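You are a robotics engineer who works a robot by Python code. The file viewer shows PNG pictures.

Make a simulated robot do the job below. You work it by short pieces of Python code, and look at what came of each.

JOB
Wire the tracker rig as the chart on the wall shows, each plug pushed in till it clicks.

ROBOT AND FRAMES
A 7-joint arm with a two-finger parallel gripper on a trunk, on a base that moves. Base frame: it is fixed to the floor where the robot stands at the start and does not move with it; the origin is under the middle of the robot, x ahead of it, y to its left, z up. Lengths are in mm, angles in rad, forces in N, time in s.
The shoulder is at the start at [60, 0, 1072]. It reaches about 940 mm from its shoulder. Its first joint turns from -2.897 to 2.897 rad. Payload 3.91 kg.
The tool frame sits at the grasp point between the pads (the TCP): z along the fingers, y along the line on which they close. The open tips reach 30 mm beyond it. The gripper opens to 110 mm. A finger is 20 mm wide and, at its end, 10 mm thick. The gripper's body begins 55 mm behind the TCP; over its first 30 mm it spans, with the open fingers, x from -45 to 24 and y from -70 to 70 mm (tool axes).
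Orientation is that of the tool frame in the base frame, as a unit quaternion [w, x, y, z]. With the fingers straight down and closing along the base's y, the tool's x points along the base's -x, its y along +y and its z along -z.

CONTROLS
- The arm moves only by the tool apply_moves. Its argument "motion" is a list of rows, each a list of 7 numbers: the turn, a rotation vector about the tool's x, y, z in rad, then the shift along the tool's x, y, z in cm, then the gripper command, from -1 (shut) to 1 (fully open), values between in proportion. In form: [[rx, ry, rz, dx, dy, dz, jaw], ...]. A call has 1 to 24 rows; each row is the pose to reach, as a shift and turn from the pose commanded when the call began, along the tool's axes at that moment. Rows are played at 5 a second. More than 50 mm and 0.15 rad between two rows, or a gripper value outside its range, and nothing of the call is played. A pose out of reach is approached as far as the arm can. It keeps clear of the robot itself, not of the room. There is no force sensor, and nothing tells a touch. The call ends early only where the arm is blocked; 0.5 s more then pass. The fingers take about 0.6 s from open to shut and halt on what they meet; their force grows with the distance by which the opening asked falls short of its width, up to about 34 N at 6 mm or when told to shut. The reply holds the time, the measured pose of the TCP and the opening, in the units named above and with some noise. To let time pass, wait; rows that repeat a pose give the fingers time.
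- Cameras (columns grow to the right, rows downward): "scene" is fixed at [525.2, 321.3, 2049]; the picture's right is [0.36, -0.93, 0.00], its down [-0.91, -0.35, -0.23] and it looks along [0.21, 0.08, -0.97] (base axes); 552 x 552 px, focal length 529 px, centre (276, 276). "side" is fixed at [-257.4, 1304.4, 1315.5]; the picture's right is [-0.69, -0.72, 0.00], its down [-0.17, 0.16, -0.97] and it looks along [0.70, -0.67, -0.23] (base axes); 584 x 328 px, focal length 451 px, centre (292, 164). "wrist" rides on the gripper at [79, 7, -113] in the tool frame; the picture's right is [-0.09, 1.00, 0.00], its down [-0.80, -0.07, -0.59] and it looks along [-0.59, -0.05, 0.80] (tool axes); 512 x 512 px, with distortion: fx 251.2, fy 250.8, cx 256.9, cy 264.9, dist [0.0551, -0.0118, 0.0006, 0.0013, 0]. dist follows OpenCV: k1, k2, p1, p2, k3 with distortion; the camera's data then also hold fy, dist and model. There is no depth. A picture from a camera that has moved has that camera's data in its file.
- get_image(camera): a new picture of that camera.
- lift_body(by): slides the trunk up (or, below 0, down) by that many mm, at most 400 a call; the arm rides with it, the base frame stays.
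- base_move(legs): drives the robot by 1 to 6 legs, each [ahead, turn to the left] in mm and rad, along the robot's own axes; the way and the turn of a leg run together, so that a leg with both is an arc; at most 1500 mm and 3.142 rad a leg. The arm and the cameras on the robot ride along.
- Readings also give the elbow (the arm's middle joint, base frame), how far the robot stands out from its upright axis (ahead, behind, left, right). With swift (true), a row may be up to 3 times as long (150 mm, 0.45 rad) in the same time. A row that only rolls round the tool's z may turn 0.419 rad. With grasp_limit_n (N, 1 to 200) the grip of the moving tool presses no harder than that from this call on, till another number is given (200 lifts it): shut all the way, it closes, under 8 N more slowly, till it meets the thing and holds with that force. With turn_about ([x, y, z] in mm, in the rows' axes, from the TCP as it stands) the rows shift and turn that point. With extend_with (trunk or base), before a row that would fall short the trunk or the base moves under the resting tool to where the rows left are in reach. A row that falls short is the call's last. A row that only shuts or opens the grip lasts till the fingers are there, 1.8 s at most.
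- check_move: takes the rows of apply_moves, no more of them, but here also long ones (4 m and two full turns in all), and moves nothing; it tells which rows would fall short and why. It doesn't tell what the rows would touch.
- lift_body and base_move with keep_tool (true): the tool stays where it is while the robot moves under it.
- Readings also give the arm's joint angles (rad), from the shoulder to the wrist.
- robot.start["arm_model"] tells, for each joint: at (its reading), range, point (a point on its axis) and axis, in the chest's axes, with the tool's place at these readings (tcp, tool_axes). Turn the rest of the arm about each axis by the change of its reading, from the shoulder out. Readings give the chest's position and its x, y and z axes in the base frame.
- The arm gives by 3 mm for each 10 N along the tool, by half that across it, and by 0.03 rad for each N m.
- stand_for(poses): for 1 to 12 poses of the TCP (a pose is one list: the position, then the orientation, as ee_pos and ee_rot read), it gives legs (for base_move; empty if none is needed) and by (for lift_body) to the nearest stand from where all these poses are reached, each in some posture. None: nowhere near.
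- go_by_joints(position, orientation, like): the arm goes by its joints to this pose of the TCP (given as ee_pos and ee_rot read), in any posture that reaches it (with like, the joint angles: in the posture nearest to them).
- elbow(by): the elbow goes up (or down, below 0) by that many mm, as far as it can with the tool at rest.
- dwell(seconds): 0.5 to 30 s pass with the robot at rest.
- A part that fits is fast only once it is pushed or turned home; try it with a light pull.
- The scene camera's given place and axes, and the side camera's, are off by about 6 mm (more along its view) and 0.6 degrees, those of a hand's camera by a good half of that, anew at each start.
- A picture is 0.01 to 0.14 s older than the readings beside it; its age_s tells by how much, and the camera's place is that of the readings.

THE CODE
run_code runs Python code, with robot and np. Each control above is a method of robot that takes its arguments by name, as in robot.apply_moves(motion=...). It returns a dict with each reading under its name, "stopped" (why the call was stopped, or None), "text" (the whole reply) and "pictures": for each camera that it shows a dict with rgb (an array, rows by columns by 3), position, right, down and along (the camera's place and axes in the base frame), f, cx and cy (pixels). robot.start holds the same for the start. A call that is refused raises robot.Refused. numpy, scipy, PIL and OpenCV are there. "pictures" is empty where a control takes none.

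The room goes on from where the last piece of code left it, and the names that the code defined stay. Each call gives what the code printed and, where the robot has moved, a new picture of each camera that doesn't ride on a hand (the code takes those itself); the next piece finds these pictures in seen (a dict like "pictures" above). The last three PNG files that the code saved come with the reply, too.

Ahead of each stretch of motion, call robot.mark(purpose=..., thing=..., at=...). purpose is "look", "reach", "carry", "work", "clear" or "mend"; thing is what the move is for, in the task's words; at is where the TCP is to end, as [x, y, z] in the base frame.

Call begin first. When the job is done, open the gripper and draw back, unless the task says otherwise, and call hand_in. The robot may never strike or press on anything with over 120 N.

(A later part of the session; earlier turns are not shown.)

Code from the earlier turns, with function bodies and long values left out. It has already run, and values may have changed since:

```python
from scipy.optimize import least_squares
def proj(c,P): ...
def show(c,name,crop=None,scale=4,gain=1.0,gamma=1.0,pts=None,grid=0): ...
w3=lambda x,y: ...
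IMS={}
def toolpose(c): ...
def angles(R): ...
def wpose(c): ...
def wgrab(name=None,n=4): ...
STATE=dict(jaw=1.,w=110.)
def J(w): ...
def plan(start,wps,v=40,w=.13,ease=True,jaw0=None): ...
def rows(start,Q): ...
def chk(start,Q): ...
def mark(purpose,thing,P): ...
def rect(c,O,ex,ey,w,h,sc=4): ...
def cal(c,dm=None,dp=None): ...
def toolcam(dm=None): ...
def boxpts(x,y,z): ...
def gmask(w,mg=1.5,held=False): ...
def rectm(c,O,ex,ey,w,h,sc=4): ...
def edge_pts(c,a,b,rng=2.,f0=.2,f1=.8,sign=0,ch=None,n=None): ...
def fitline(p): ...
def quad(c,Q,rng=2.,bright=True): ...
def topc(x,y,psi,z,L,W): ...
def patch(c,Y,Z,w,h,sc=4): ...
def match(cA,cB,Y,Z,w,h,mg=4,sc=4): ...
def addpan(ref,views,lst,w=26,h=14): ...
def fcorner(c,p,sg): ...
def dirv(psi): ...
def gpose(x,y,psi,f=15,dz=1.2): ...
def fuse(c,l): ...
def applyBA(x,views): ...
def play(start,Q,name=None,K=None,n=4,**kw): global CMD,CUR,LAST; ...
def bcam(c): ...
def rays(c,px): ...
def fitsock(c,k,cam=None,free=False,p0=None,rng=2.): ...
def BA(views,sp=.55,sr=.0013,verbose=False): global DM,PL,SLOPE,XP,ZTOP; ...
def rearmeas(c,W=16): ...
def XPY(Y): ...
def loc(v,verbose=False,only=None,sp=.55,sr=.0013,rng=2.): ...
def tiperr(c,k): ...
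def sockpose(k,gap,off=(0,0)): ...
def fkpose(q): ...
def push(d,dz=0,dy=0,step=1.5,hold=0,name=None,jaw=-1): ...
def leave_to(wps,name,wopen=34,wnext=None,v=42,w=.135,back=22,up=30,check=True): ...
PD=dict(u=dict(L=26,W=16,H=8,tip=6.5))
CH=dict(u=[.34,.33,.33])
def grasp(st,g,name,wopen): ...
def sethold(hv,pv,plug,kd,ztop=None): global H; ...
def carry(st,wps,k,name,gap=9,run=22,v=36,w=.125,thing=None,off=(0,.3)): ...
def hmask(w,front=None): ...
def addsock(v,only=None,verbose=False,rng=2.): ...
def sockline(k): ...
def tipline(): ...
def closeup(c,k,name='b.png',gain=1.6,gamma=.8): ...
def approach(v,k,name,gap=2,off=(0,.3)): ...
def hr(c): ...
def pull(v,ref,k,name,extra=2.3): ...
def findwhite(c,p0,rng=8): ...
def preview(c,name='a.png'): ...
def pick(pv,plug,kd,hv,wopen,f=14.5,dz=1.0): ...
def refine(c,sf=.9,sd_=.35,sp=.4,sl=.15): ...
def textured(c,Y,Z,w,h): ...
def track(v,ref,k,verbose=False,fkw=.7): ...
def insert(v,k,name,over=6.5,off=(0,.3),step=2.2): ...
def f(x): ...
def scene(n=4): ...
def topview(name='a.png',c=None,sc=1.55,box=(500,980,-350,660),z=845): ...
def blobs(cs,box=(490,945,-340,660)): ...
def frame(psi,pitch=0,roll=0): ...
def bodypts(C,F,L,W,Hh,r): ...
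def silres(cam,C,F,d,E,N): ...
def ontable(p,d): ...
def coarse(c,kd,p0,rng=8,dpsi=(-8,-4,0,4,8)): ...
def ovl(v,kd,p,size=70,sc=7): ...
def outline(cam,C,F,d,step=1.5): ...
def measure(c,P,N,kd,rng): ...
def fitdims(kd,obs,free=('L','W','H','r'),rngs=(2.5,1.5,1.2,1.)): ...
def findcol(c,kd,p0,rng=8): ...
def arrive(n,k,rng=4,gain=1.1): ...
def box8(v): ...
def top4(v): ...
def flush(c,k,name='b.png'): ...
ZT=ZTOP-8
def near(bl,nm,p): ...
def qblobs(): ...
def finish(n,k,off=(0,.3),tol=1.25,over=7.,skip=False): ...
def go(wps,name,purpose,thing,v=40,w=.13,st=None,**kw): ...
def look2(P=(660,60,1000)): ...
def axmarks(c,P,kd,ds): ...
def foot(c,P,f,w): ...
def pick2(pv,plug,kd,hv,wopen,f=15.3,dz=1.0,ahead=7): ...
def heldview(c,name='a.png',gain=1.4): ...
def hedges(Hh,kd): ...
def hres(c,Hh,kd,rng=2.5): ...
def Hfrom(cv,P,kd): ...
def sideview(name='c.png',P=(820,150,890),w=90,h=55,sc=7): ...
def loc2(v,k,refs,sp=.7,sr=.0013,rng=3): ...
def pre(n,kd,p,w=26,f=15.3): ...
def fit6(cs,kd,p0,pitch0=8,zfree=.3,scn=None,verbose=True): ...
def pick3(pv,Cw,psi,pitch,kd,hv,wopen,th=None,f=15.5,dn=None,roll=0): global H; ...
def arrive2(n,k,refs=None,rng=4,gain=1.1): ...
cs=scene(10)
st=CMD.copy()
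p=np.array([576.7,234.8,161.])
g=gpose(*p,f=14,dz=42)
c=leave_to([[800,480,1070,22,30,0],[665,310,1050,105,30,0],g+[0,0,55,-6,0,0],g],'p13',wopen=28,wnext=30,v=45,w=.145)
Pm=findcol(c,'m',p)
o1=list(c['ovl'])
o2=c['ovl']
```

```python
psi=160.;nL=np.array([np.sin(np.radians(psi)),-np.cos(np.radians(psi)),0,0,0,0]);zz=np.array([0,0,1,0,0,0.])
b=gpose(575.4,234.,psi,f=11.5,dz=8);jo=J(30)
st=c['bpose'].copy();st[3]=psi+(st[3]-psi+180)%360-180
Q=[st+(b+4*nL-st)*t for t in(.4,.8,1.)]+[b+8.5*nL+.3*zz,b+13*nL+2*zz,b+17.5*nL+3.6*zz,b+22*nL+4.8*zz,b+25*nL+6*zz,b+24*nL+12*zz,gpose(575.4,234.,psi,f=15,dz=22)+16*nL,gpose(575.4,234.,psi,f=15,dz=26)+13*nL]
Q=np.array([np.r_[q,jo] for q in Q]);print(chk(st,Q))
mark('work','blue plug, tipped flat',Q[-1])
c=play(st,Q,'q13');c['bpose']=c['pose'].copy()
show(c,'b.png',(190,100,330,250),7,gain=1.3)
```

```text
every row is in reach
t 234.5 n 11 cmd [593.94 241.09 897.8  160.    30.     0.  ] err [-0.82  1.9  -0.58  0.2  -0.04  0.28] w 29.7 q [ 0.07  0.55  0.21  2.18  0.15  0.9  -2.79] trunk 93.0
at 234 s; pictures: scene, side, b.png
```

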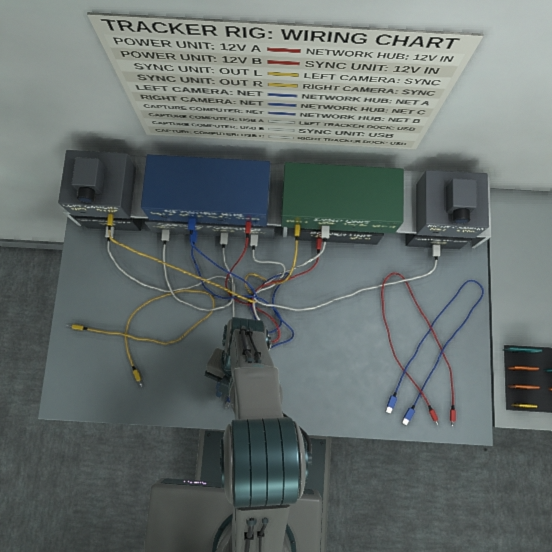

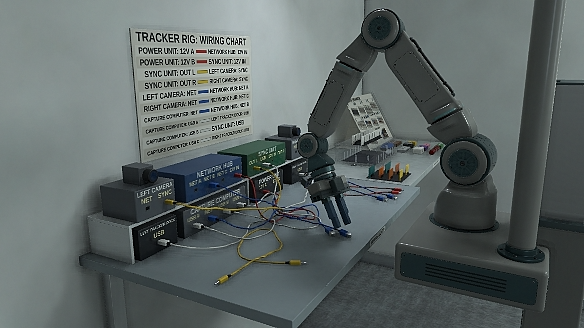

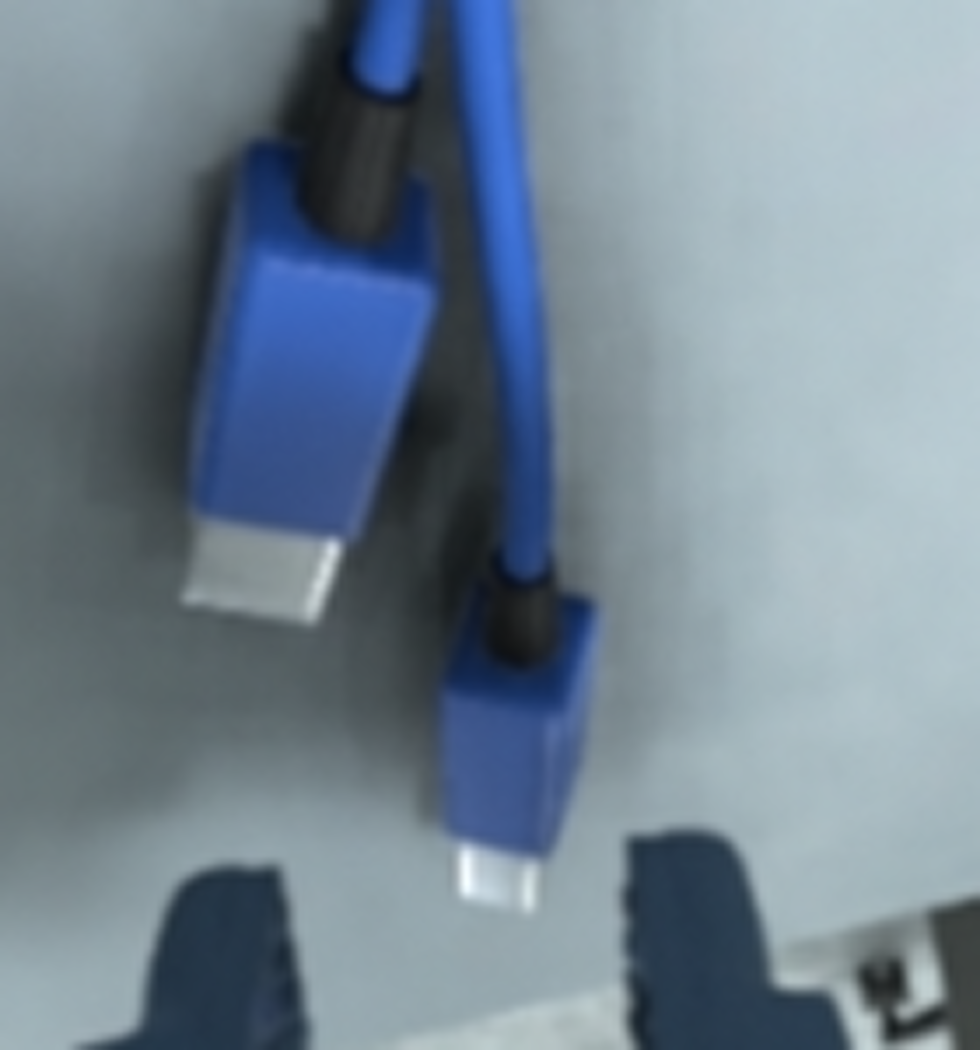

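```python
def fit6r(cs,kd,v0,zfree=.4,rsd=40,verbose=True,rgs=(3,2,1.2,1.)):
    d=PD[kd]
    def mk(v):
        F=frame(v[2],v[3],v[4]);B=bodypts(np.zeros(3),F,d['L'],d['W'],d['H'],d['r']);return np.array([v[0],v[1],ZT-B[:,2].min()+v[5]]),F
    def inner(C,F,cam):
        E=[];Rr=C-(d['L']/2-.35)*F[:,0]+(d['H']/2-.35)*F[:,2];w=d['W']/2-2
        E.append((proj(cam,np.array([Rr-w*F[:,1],Rr+w*F[:,1]])),1,[0,0,1],-.45))
        T=C+(d['L']/2+d['tip']-.2)*F[:,0]+(d['tw'][1]/2-.1)*F[:,2];w=d['tw'][0]/2-1.5
        return E
    v=np.array(v0,float)
    for rg in rgs:
        M=[];R_=[]
        for c in cs:
            cam=bcam(c);C,F=mk(v);M.append(measure(c,*outline(cam,C,F,d),kd,rg));R_.append([edge_pts(c,*ab,rg,0,1,sign=sg,ch=ch,n=6) for ab,sg,ch,_ in inner(C,F,cam)])
        def f(v):
            C,F=mk(v);r=[v[5]/zfree,(v[4]-v0[4])/rsd]
            for c,m,es in zip(cs,M,R_):
                cam=bcam(c);r+=list(silres(cam,C,F,d,*m)/.3)
                for e,((a,b),_,_,o_) in zip(es,inner(C,F,cam)):
                    if len(e): t=(b-a)/np.linalg.norm(b-a);r+=list(((e[:,:2]-a)@[-t[1],t[0]]-o_)/.25)
            return np.array(r)
        o=least_squares(f,v,loss='soft_l1');v=o.x
    C,F=mk(v);cs[0]['ovl']=[np.array([q,q+.1]) for q in outline(bcam(cs[0]),C,F,d,.7)[0]]
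    T=C+(d['L']/2+d['tip'])*F[:,0];w,h=d['tw']
    cs[0]['ovl'].append(proj(bcam(cs[0]),np.array([T+a*w/2*F[:,1]+b*h/2*F[:,2] for a,b in((-1,-1),(-1,1),(1,1),(1,-1),(-1,-1))])))
    if verbose: print('x,y,psi,pitch,roll,lift',v,'C',C,'rms %.2f'%(np.sqrt(np.mean(o.fun**2))*.3))
    return v,C,F
p0=coarse(c,'m',(579,243,150),8)
v6,C6,F6=fit6r([c],'m',[*p0,-3,15,0])
show(c,'b.png',(240,165,310,245),12,gain=1.3,pts=c['ovl']);print(findcol(c,'n',(621.3,235.3,140.7),rng=2))
```

```text
x,y,psi,pitch,roll,lift [579.56 240.86 155.36  -3.18  15.18  -0.34] C [579.56 240.86 848.99] rms 0.35
n plug [624.07 237.27 147.82] rms 0.50 n 43
[624.07 237.27 147.82]
at 234 s; pictures: b.png
```

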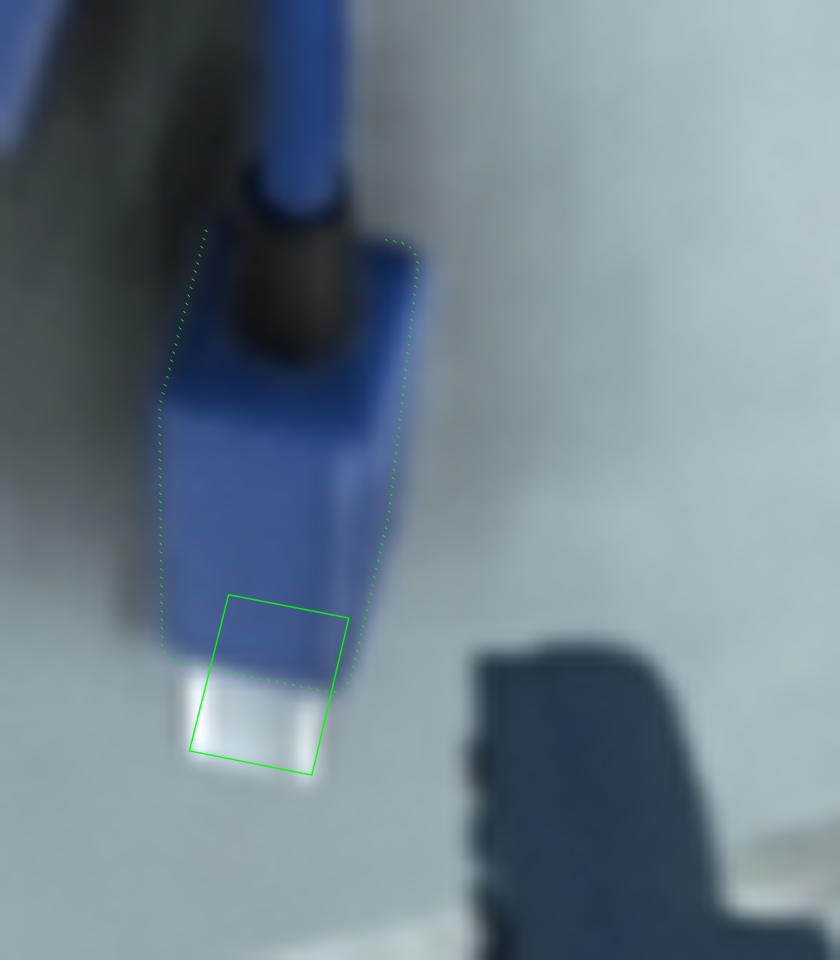

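```python
psi=155.4;nL=np.array([np.sin(np.radians(psi)),-np.cos(np.radians(psi)),0,0,0,0])
def pp(u,dz,f=4.5): return gpose(579.6,240.9,psi,f=f,dz=dz)+u*nL
st=c['bpose'].copy();st[3]=psi+(st[3]-psi+180)%360-180
ph=np.radians(np.array([15,27,39,52,65,78,90.]));h=2*(5.7*np.cos(ph)+4.6*np.sin(ph))+2.4
du=np.r_[0,np.cumsum((h[1:]+h[:-1])/2*np.diff(ph))]
Q=[(st+pp(14.6,22))/2+[0,0,1,0,0,0],pp(14.6,20),pp(14.6,16.3),pp(14.6,14.5)]+[pp(14.6+a,b_-1.3) for a,b_ in zip(du[1:],h[1:])]+[pp(14.6+du[-1]+.8,10.2),pp(14.6+du[-1]+.8,13.5),pp(31,21,7),pp(18,26,13),pp(11,26,15)]
Q=np.array([np.r_[q,jo] for q in Q]);print(chk(st,Q))
mark('work','blue plug, rolled flat',Q[-1])
c=play(st,Q,'r13');c['bpose']=c['pose'].copy()
show(c,'b.png',(190,100,330,250),7,gain=1.3)
```

```text
every row is in reach
t 237.8 n 15 cmd [597.82 244.66 897.8  155.4   30.     0.  ] err [ 0.12 -0.4   0.16  0.02  0.16 -0.01] w 29.7 q [ 0.1   0.55  0.22  2.18  0.18  0.89 -2.76] trunk 93.0
at 238 s; pictures: scene, side, b.png
```

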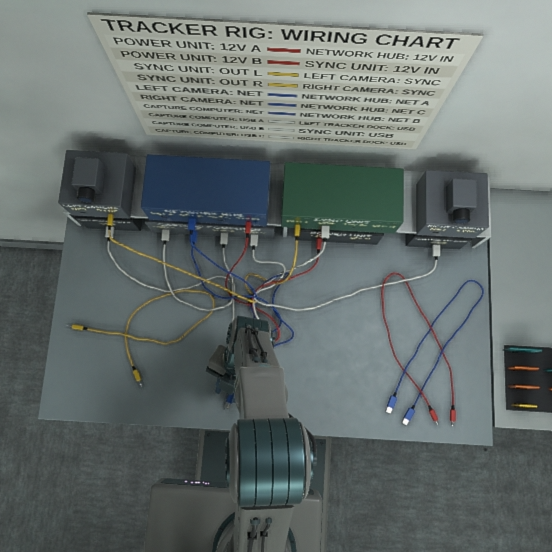

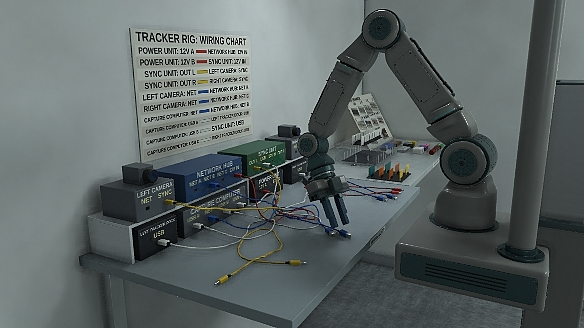

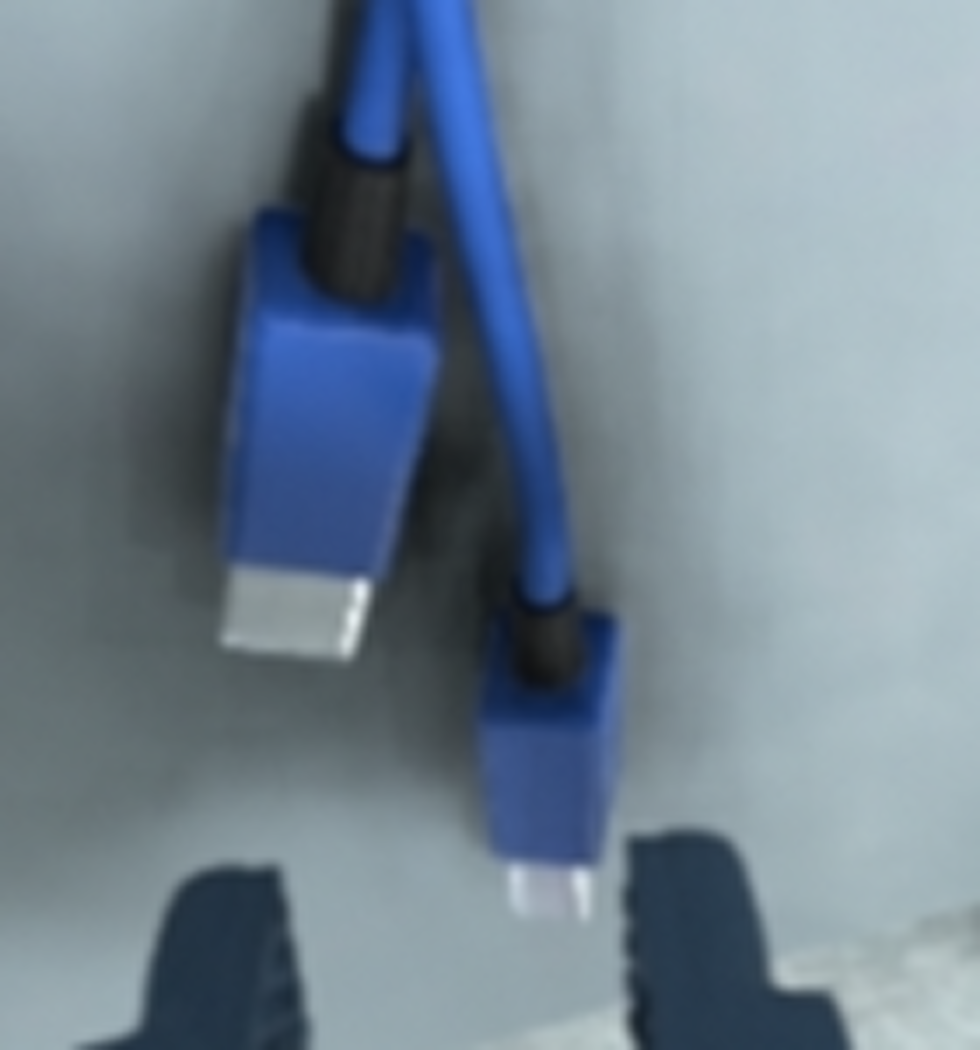

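```python
v6,C6,F6=fit6r([c],'m',[*coarse(c,'m',(580,241,157),6),-3,12,0])
for v in('p13','q13','r13'):
    cc=IMS[v];print(v,end=' ');fit6r([cc],'n',[*coarse(cc,'n',(621,237,141),6),0,0,0])
show(c,'a.png',(0,0,512,320),2.5,gain=1.2,pts=c['ovl']);sideview('b.png',(680,220,865),w=50,h=35,sc=12)
```

```text
x,y,psi,pitch,roll,lift [578.85 242.59 153.78  -3.4    7.43  -0.07] C [578.85 242.59 848.85] rms 0.42
p13 x,y,psi,pitch,roll,lift [620.87 235.6  140.9   -0.07  -0.89  -0.72] C [620.87 235.6  845.99] rms 0.30
q13 x,y,psi,pitch,roll,lift [623.76 239.16 138.61  -1.47   0.77  -1.47] C [623.76 239.16 845.5 ] rms 0.27
r13 x,y,psi,pitch,roll,lift [623.02 239.93 138.6   -0.87   0.61  -1.  ] C [623.02 239.93 845.83] rms 0.27
at 238 s; pictures: a.png, b.png
```

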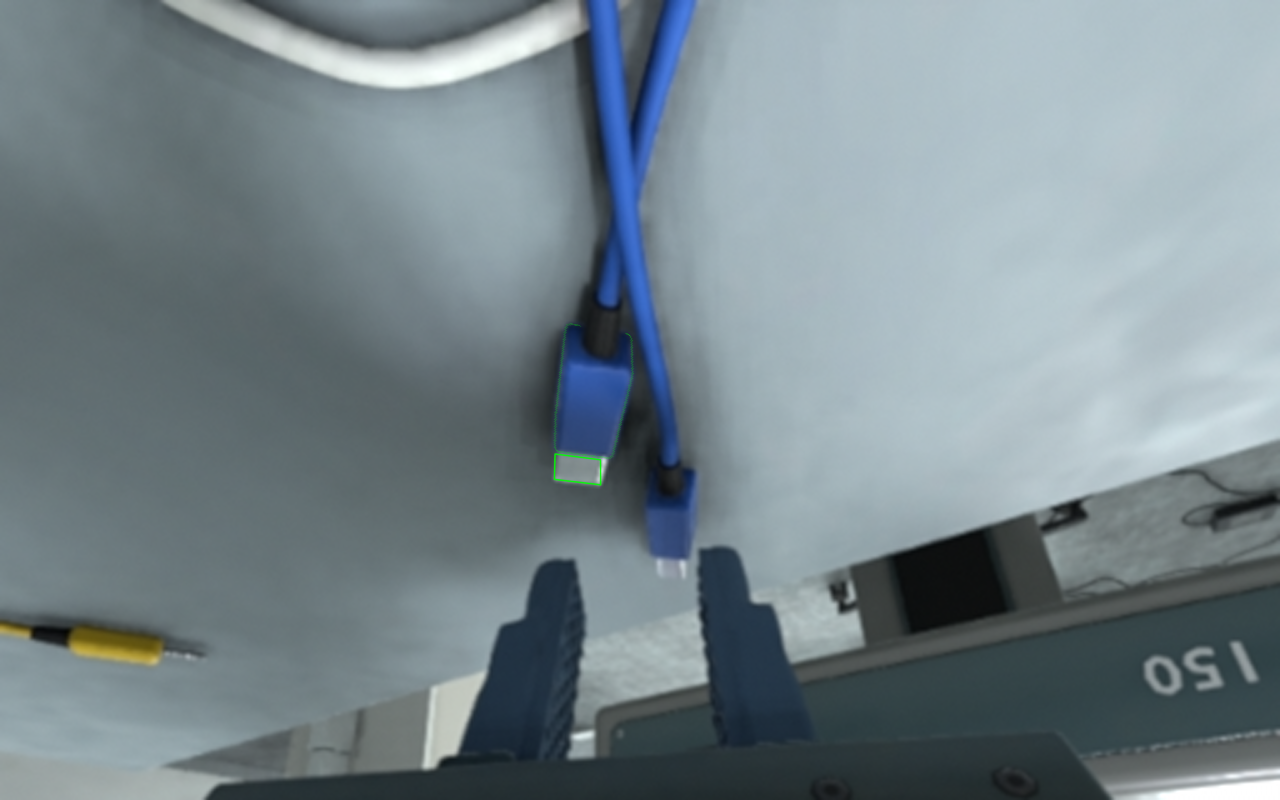

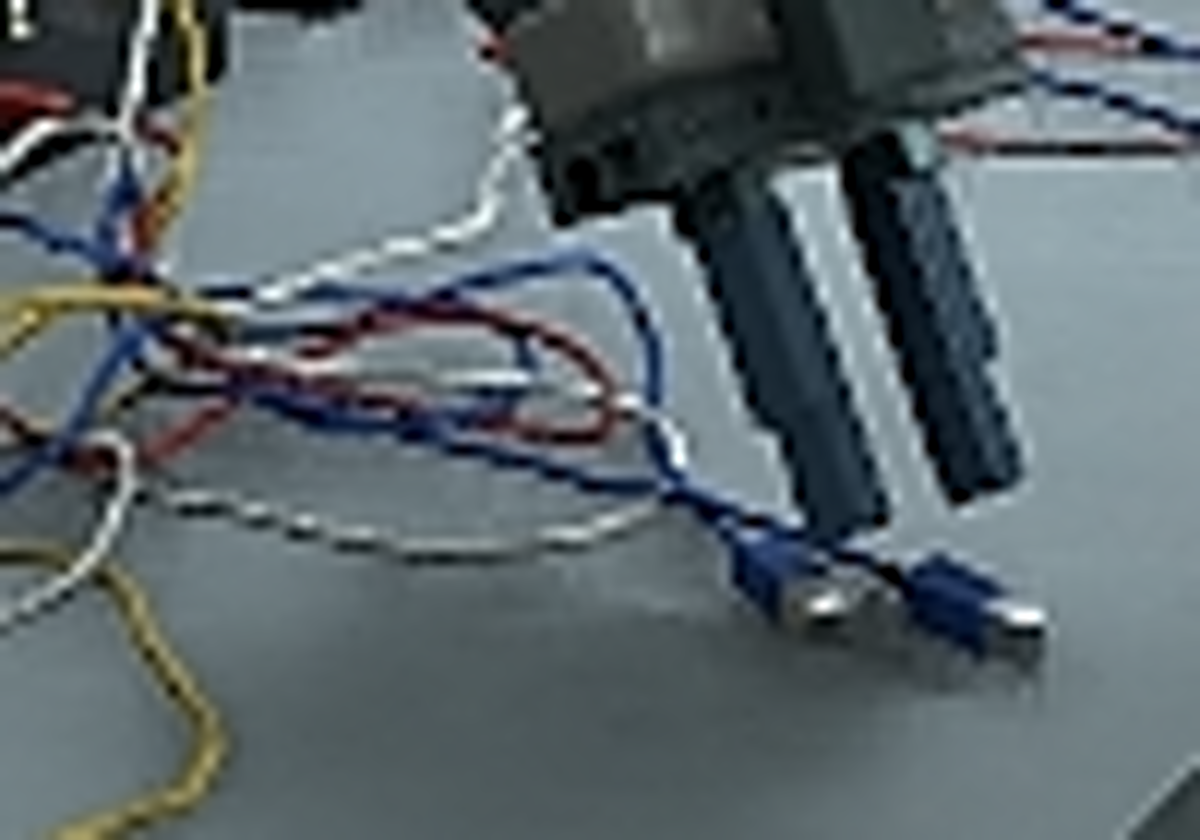

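```python
st=c['bpose'].copy();st[3]=154+(st[3]-154+180)%360-180
g=gpose(578.9,242.6,153.8,f=15,dz=2.2);j24=J(24)
Q1=plan(st,[g+[0,0,12,0,0,0],g],v=16);Q1[:,6]=j24
Q1=np.vstack([Q1,np.r_[g,-1],np.r_[g,-1]])
e=gpose(606,318,133,f=15,dz=2.5)
Q2=plan(g,[g+[0,3,32,0,0,0],e+[-4,-12,34,2,0,0],e],v=30,jaw0=-1)
gb=gpose(623,240,138.6,f=15,dz=36)
Q3=np.vstack([np.r_[e,J(26)],plan(e,[np.r_[e+[0,0,40,0,0,0],J(26)],np.r_[gb+[0,8,8,0,0,0],J(26)],np.r_[gb,J(26)]],v=34,jaw0=J(26))])
print(chk(st,np.vstack([Q1,Q2,Q3])))
mark('reach','blue plug lying across its partner',g);c=play(st,Q1,'s13')
mark('carry','blue plug lying across its partner',e);c=play(g,Q2,'u13')
mark('clear','blue plug',e);robot.apply_moves(motion=rows(e,Q3[:1]));STATE['jaw']=J(26)
STATE.update(next='blue plug',sock=None);mark('reach','blue plug',gb);c=play(e,Q3[1:],'p14')
P=pre(14,'n',(623,240,138.6));v6,C6,F6=fit6r([c],'n',[*P,0,0,0])
```

```text
every row is in reach
t 240.1 n 6 cmd [592.36 235.98 874.   153.8   30.     0.  ] err [ 0.15  0.67 -0.12 -0.32 -0.01 -0.12] w 11.0 q [ 0.1   0.6   0.19  2.2   0.21  0.82 -2.79] trunk 93.0
t 241.8 n 6 cmd [616.23 307.03 874.3  133.    30.     0.  ] err [-0.17  2.14 -0.29 -0.16 -0.06 -0.2 ] w 10.9 q [ 0.04  0.61  0.25  2.19  0.46  0.71 -2.55] trunk 93.0
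t 243.8 n 5 cmd [634.25 230.08 907.8  138.6   30.     0.  ] err [-0.33  2.09 -0.46 -0.2   0.12 -0.07] w 25.9 q [ 0.15  0.55  0.17  2.12  0.32  0.91 -2.67] trunk 93.0
loc [] dp [0. 0. 0. 0. 0. 0.] res [] pose [633.92 232.17 907.34 138.4   30.12  -0.07]
numpy/_core/fromnumeric.py:3860: RuntimeWarning: Mean of empty slice.
  return _methods._mean(a, axis=axis, dtype=dtype,
numpy/_core/_methods.py:144: RuntimeWarning: invalid value encountered in scalar divide
  ret = ret.dtype.type(ret / rcount)
n plug [631.  238.  142.6] rms nan n 0
x,y,psi,pitch,roll,lift [631.  238.  142.6   0.    0.    0. ] C [631.  238.  846.6] rms 0.00
at 244 s; pictures: scene, side, a.png, b.png
```

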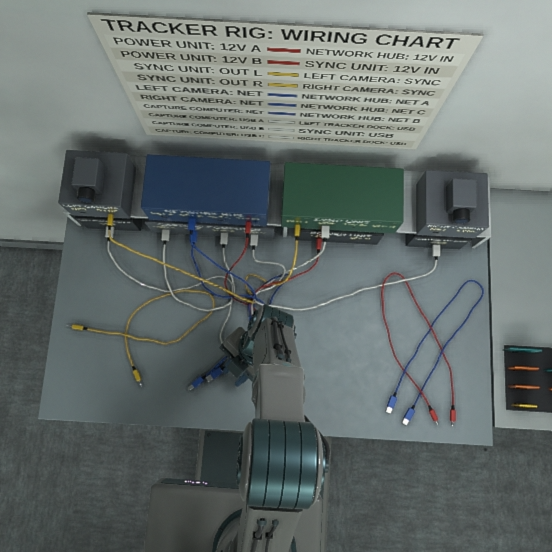

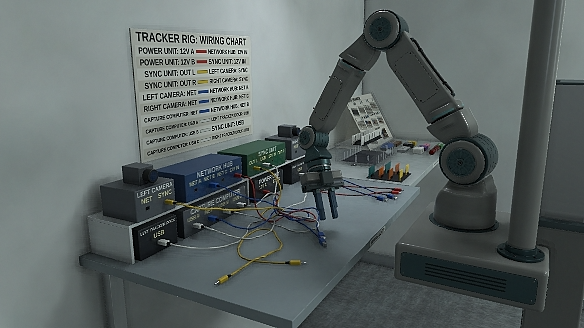

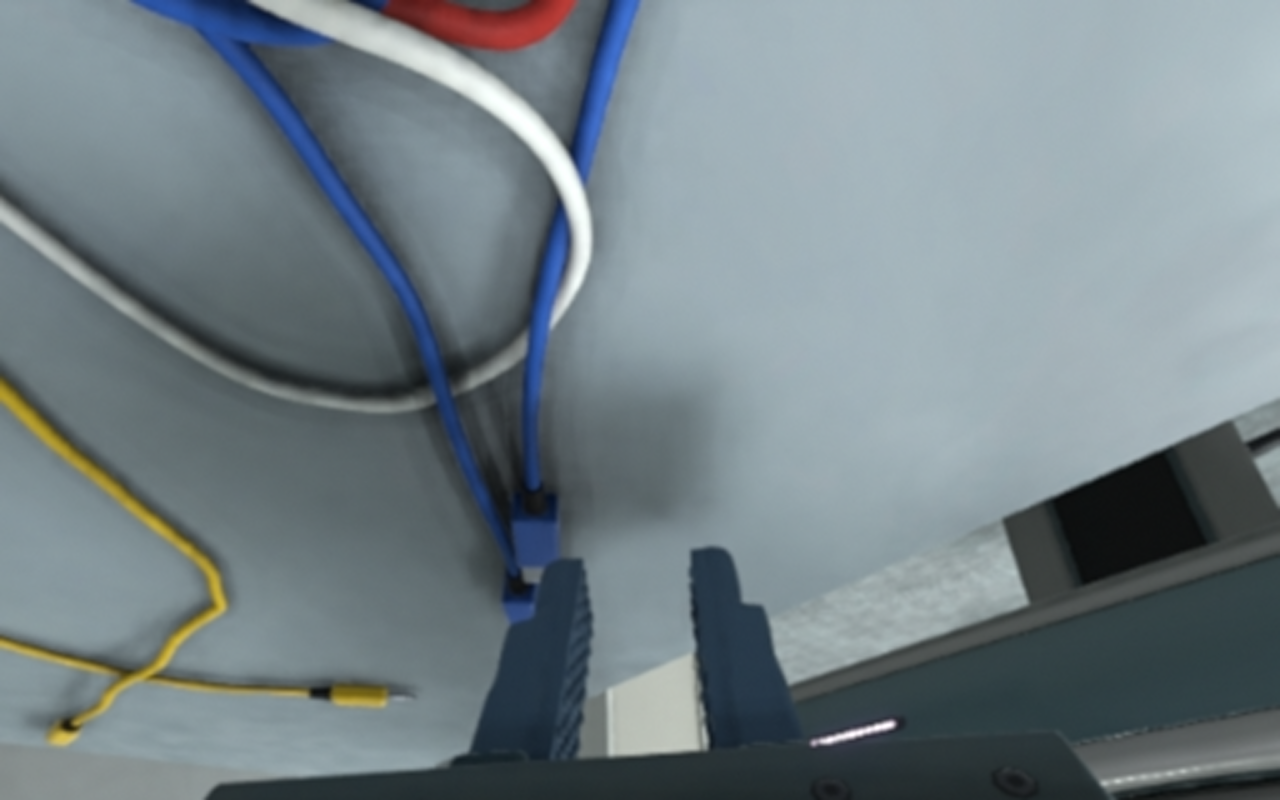

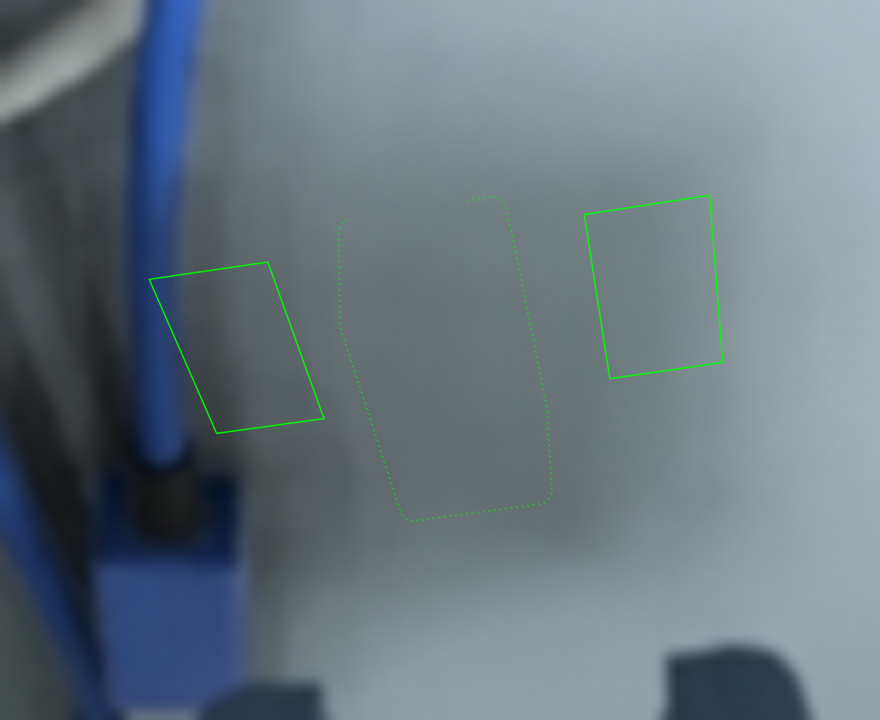

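```python
cs=scene(10);bl=blobs(cs);topview('a.png',c=cs,sc=7,box=(560,720,200,360))
p=near(bl,'blue',[618,280,130]);v6,C6,F6=fit6r([c],'n',[*coarse(c,'n',p,6),0,0,0])
show(c,'b.png',(170,150,260,270),9,gain=1.5,pts=c['ovl']+foot(c,v6[:3],15.3,20));sideview('c.png',(615,300,848),w=28,h=18,sc=18)
```

```text
red [936.6  64.2] axis 178 area 191
red [714.2 602.9] axis 84 area 193
red [615.1 457. ] axis 29 area 204
red [ 567.8 -244.5] axis 178 area 284
red [ 566.2 -202.1] axis 26 area 272
yel [714.2 602.9] axis 84 area 230
yel [615.  456.9] axis 30 area 237
blue [936.3 359.8] axis 179 area 254
blue [608.3 320.2] axis 134 area 170
blue [ 589.6 -111.4] axis 160 area 340
blue [ 565.6 -149.9] axis 151 area 338
white [ 934.7 -211.8] axis 95 area 174
white [ 571.7 -104.8] axis 165 area 126
x,y,psi,pitch,roll,lift [611.79 313.34 124.03 -12.09   1.61   0.01] C [611.79 313.34 849.08] rms 0.30
at 244 s; pictures: a.png, b.png, c.png
```

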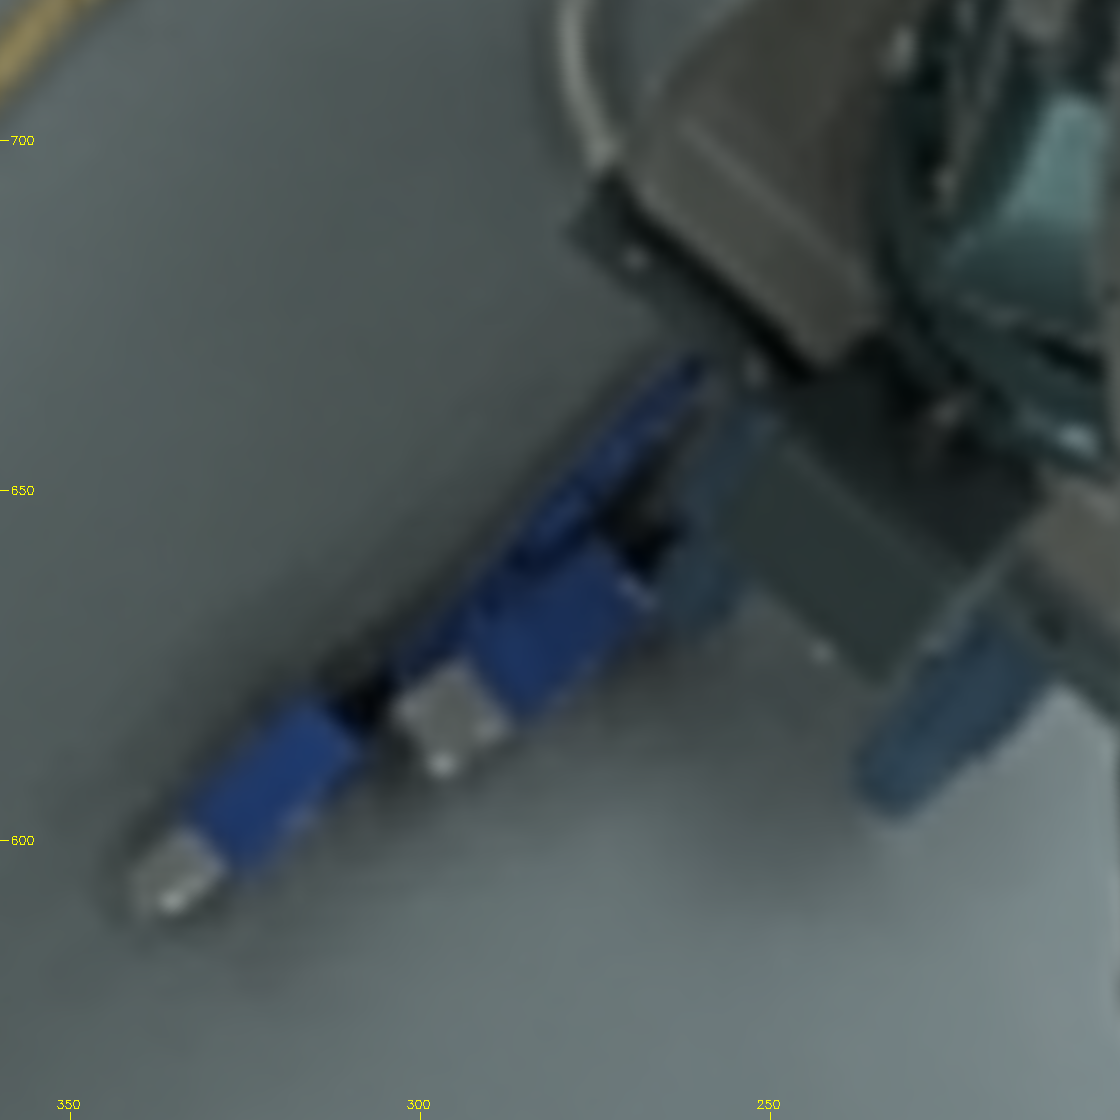

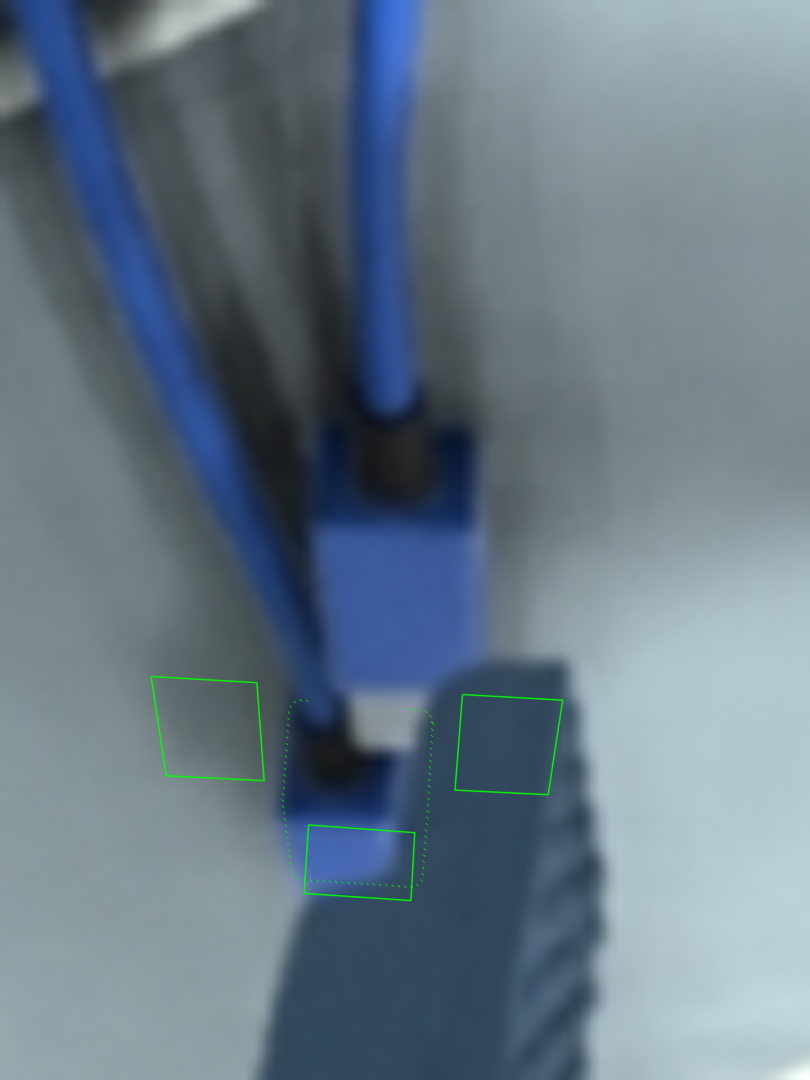

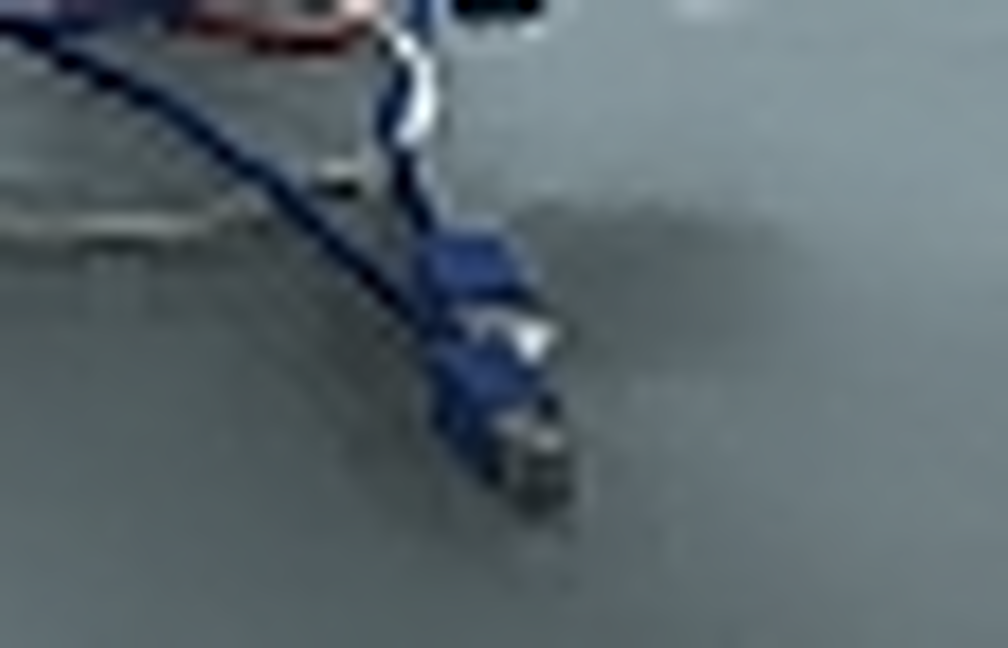

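```python
c['mask']=gmask(c['w'])
_measure0=measure
def measure(c,P,N,kd,rng):
    if 'mask' in c and not c.get('held') and len(P):
        Pi=np.clip(np.round(P+1.5*N).astype(int),0,511);ok=c['mask'][Pi[:,1],Pi[:,0]]>0
        if 'excl' in c: ok&=~c['excl'](P)
        P,N=P[ok],N[ok]
    return _measure0(c,P,N,kd,rng)
c['excl']=lambda P:(P[:,0]<209)&(P[:,1]>213)
v6,C6,F6=fit6r([c],'n',[*coarse(c,'n',(631,281,124),4),0,0,0])
Pb=findcol(c,'n',v6[:3],rng=1)
cam=bcam(c);d_=np.r_[dirv(Pb[2])[:2],0];n_=np.array([d_[1],-d_[0],0])
def rel(px,z):
    r=rays(cam,np.array([px])/2.5)[0];X=cam['position']+r*(ZT+z-cam['position'][2])/r[2];q=X-np.r_[Pb[:2],0];return (q@d_).round(1),(q@n_).round(1),X[:2].round()
for nm,px,zs in(('a',(500,540),(7,10)),('a',(475,485),(8,12)),('a',(450,420),(10,16)),('a',(435,370),(12,20)),('b',(533,470),(6,9)),('b',(535,390),(8,14)),('w',(480,378),(2,6)),('w',(520,350),(4,10))):
    print(nm,px,[rel(px,z) for z in zs])
show(c,'b.png',(170,130,260,250),9,gain=1.5,pts=c['ovl']+foot(c,Pb,15.3,22))
```

```text
x,y,psi,pitch,roll,lift [629.67 280.52 128.    -0.19  -1.39  -0.36] C [629.67 280.52 846.41] rms 0.31
n plug [629.58 280.61 127.84] rms 0.44 n 31
a (500, 540) [(np.float64(3.6), np.float64(11.2), array([636., 290.])), (np.float64(-0.8), np.float64(10.6), array([639., 286.]))]
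a (475, 485) [(np.float64(-24.1), np.float64(15.2), array([656., 271.])), (np.float64(-29.0), np.float64(14.3), array([659., 266.]))]
a (450, 420) [(np.float64(-49.8), np.float64(17.3), array([674., 252.])), (np.float64(-56.0), np.float64(15.9), array([676., 246.]))]
a (435, 370) [(np.float64(-65.9), np.float64(17.5), array([684., 239.])), (np.float64(-73.2), np.float64(15.5), array([687., 232.]))]
b (533, 470) [(np.float64(-28.9), np.float64(-0.9), array([647., 257.])), (np.float64(-32.4), np.float64(-1.1), array([649., 254.]))]
b (535, 390) [(np.float64(-58.4), np.float64(-3.0), array([663., 233.])), (np.float64(-64.1), np.float64(-3.4), array([666., 228.]))]
w (480, 378) [(np.float64(-55.3), np.float64(10.1), array([671., 243.])), (np.float64(-59.0), np.float64(9.4), array([673., 240.]))]
w (520, 350) [(np.float64(-65.4), np.float64(0.0), array([670., 229.])), (np.float64(-70.6), np.float64(-0.5), array([672., 225.]))]
at 244 s; pictures: b.png
```

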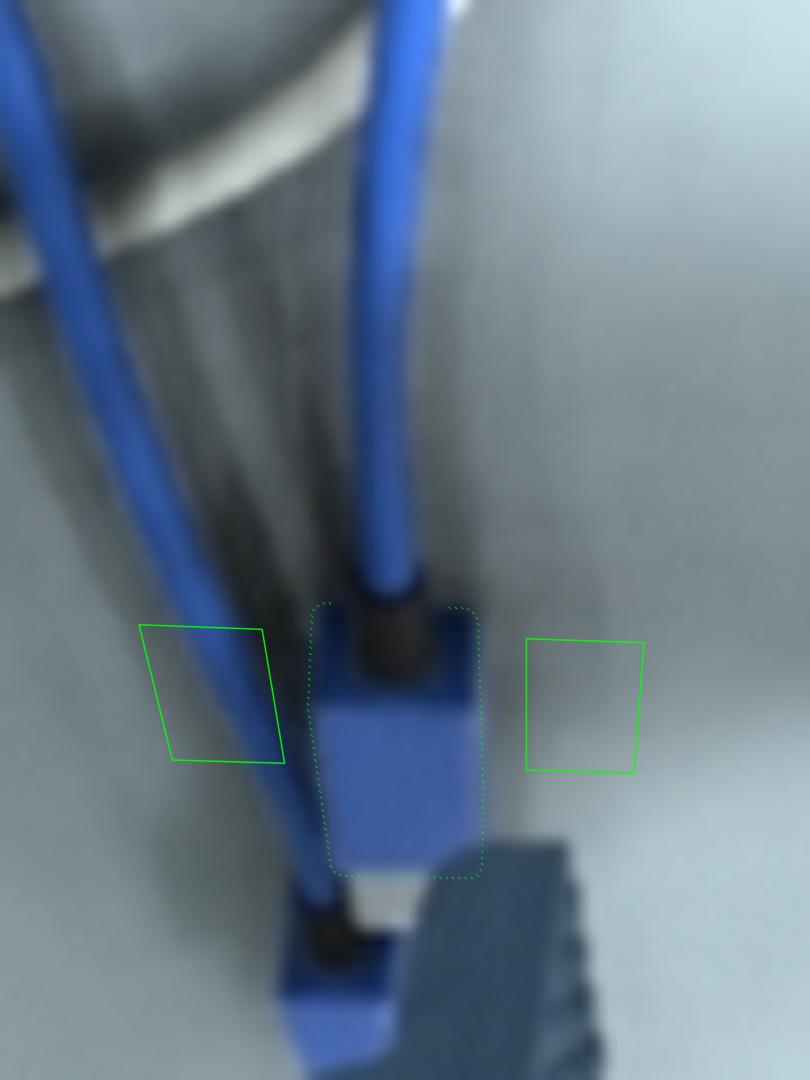

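```python
psi=128.;nL=np.array([np.sin(np.radians(psi)),-np.cos(np.radians(psi)),0,0,0,0])
def pq(u,dz,f): return gpose(*Pb[:2],psi,f=f,dz=dz)+u*nL
st=c['bpose'].copy();st[3]=psi+(st[3]-psi+180)%360-180;j22=J(22)
Q=[(st+pq(-8.7,24,51))/2+[0,0,1,0,0,0],pq(-8.7,24,51),pq(-8.7,13,51),pq(-8.7,4.5,51),pq(-2,3.5,49),pq(4.5,3,44),pq(2,2.5,34),pq(.5,2,24),pq(0,1.5,17.5),pq(0,1.2,15.5)]
Q=np.array([np.r_[q,j22] for q in Q]);print(chk(st,Q))
mark('reach','blue plug',Q[-1])
c=play(st,Q,'g14');c['bpose']=c['pose'].copy();c['mask']=gmask(c['w'])
v6,C6,F6=fit6r([c],'n',[*coarse(c,'n',Pb,5),0,0,0])
show(c,'b.png',(200,140,310,270),8,gain=1.5,pts=c['ovl']);show(c,'a.png',(0,0,512,320),2,gain=1.2)
```

```text
every row is in reach
t 246.0 n 10 cmd [639.13 268.39 873.   128.    30.     0.  ] err [ 0.96 -2.87  1.54 -0.12  0.1  -0.09] w 21.5 q [ 0.11  0.62  0.19  2.15  0.47  0.76 -2.59] trunk 93.0
x,y,psi,pitch,roll,lift [629.22 279.99 128.12  -1.03  -1.73  -0.64] C [629.22 279.99 846.34] rms 0.33
at 246 s; pictures: scene, side, b.png, a.png
```

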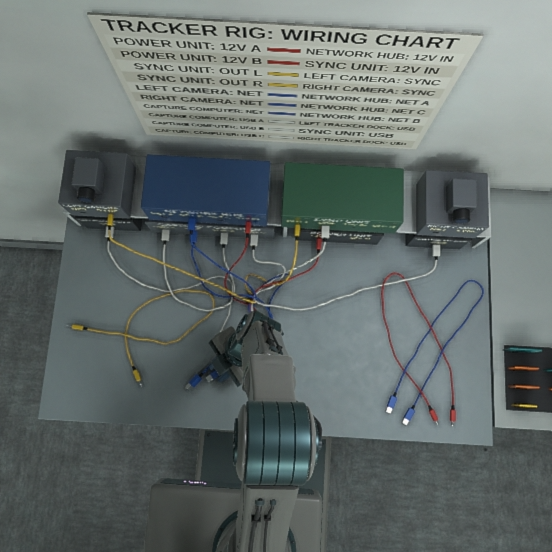

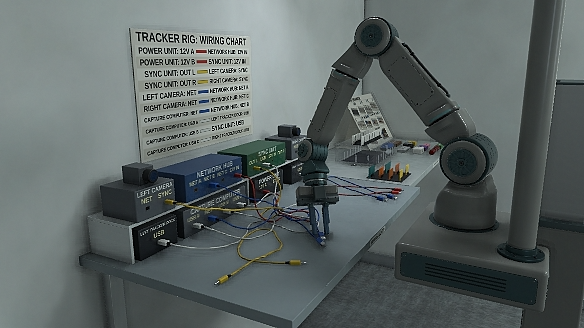

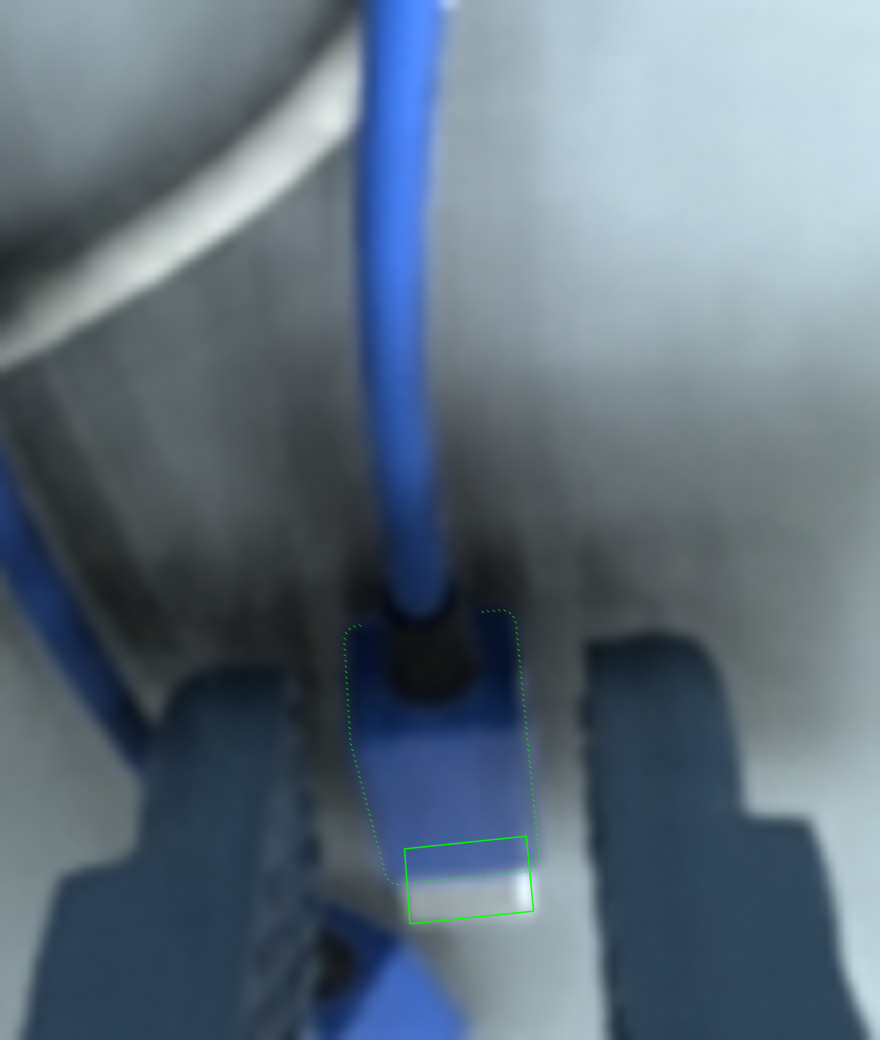

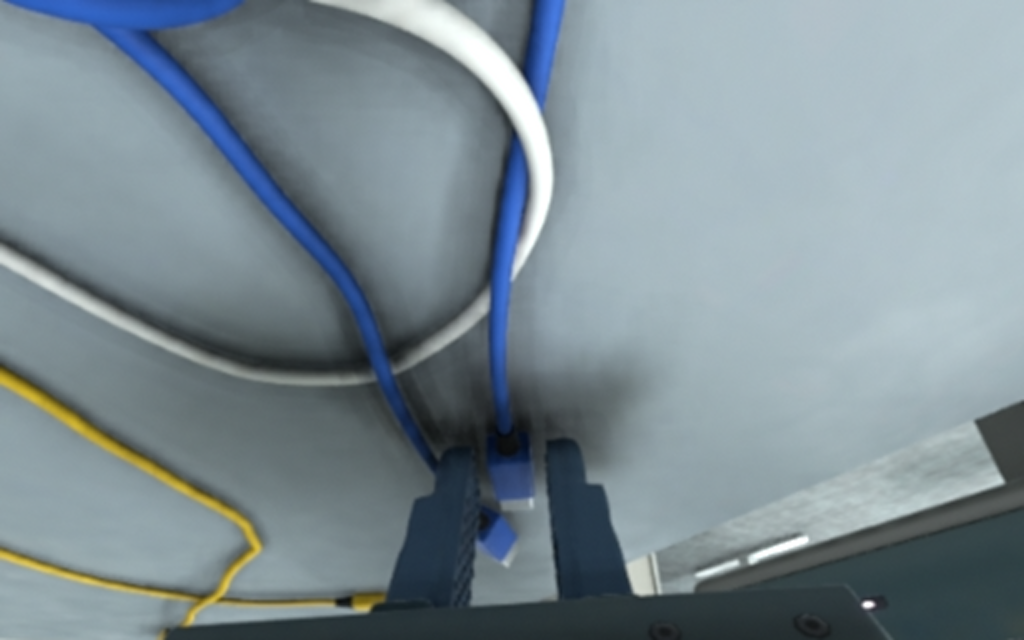

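```python
Pb2=findcol(c,'n',v6[:3],rng=1)
g=gpose(*Pb2[:2],128.,f=16,dz=1.4);st=c['bpose'].copy();st[3]=128+(st[3]-128+180)%360-180
mark('reach','blue plug',g)
c=play(st,np.array([np.r_[g,J(18.5)],np.r_[g,-1],np.r_[g,-1]]),'h14');STATE['thing']='blue plug'
sethold('h14','g14',Pb2,'n');heldview(c,gain=1.7);refine(c,sd_=.45,sp=.5)
```

```text
n plug [629.51 279.39 128.16] rms 0.39 n 55
t 246.7 n 3 cmd [639.36 266.78 873.2  128.    30.     0.  ] err [-0.91 -0.24  0.53 -0.19 -0.29  0.18] w 12.7 q [ 0.1   0.62  0.18  2.15  0.46  0.75 -2.58] trunk 93.0
pose [638.77 266.52 873.84 127.81  29.72   0.15] fwd 15.84 down 27.24
res-ref {'fr': 0.7, 'rl': 2.05, 'l': 0.4, 'r': -0.0}
refine fwd,up,pitch,lat [ 0.72  0.3  -0.3  -0.05]
hold {'fr': -0.1, 'rl': 0.85, 'l': 0.2, 'r': -0.1}
at 247 s; pictures: scene, side, a.png
```

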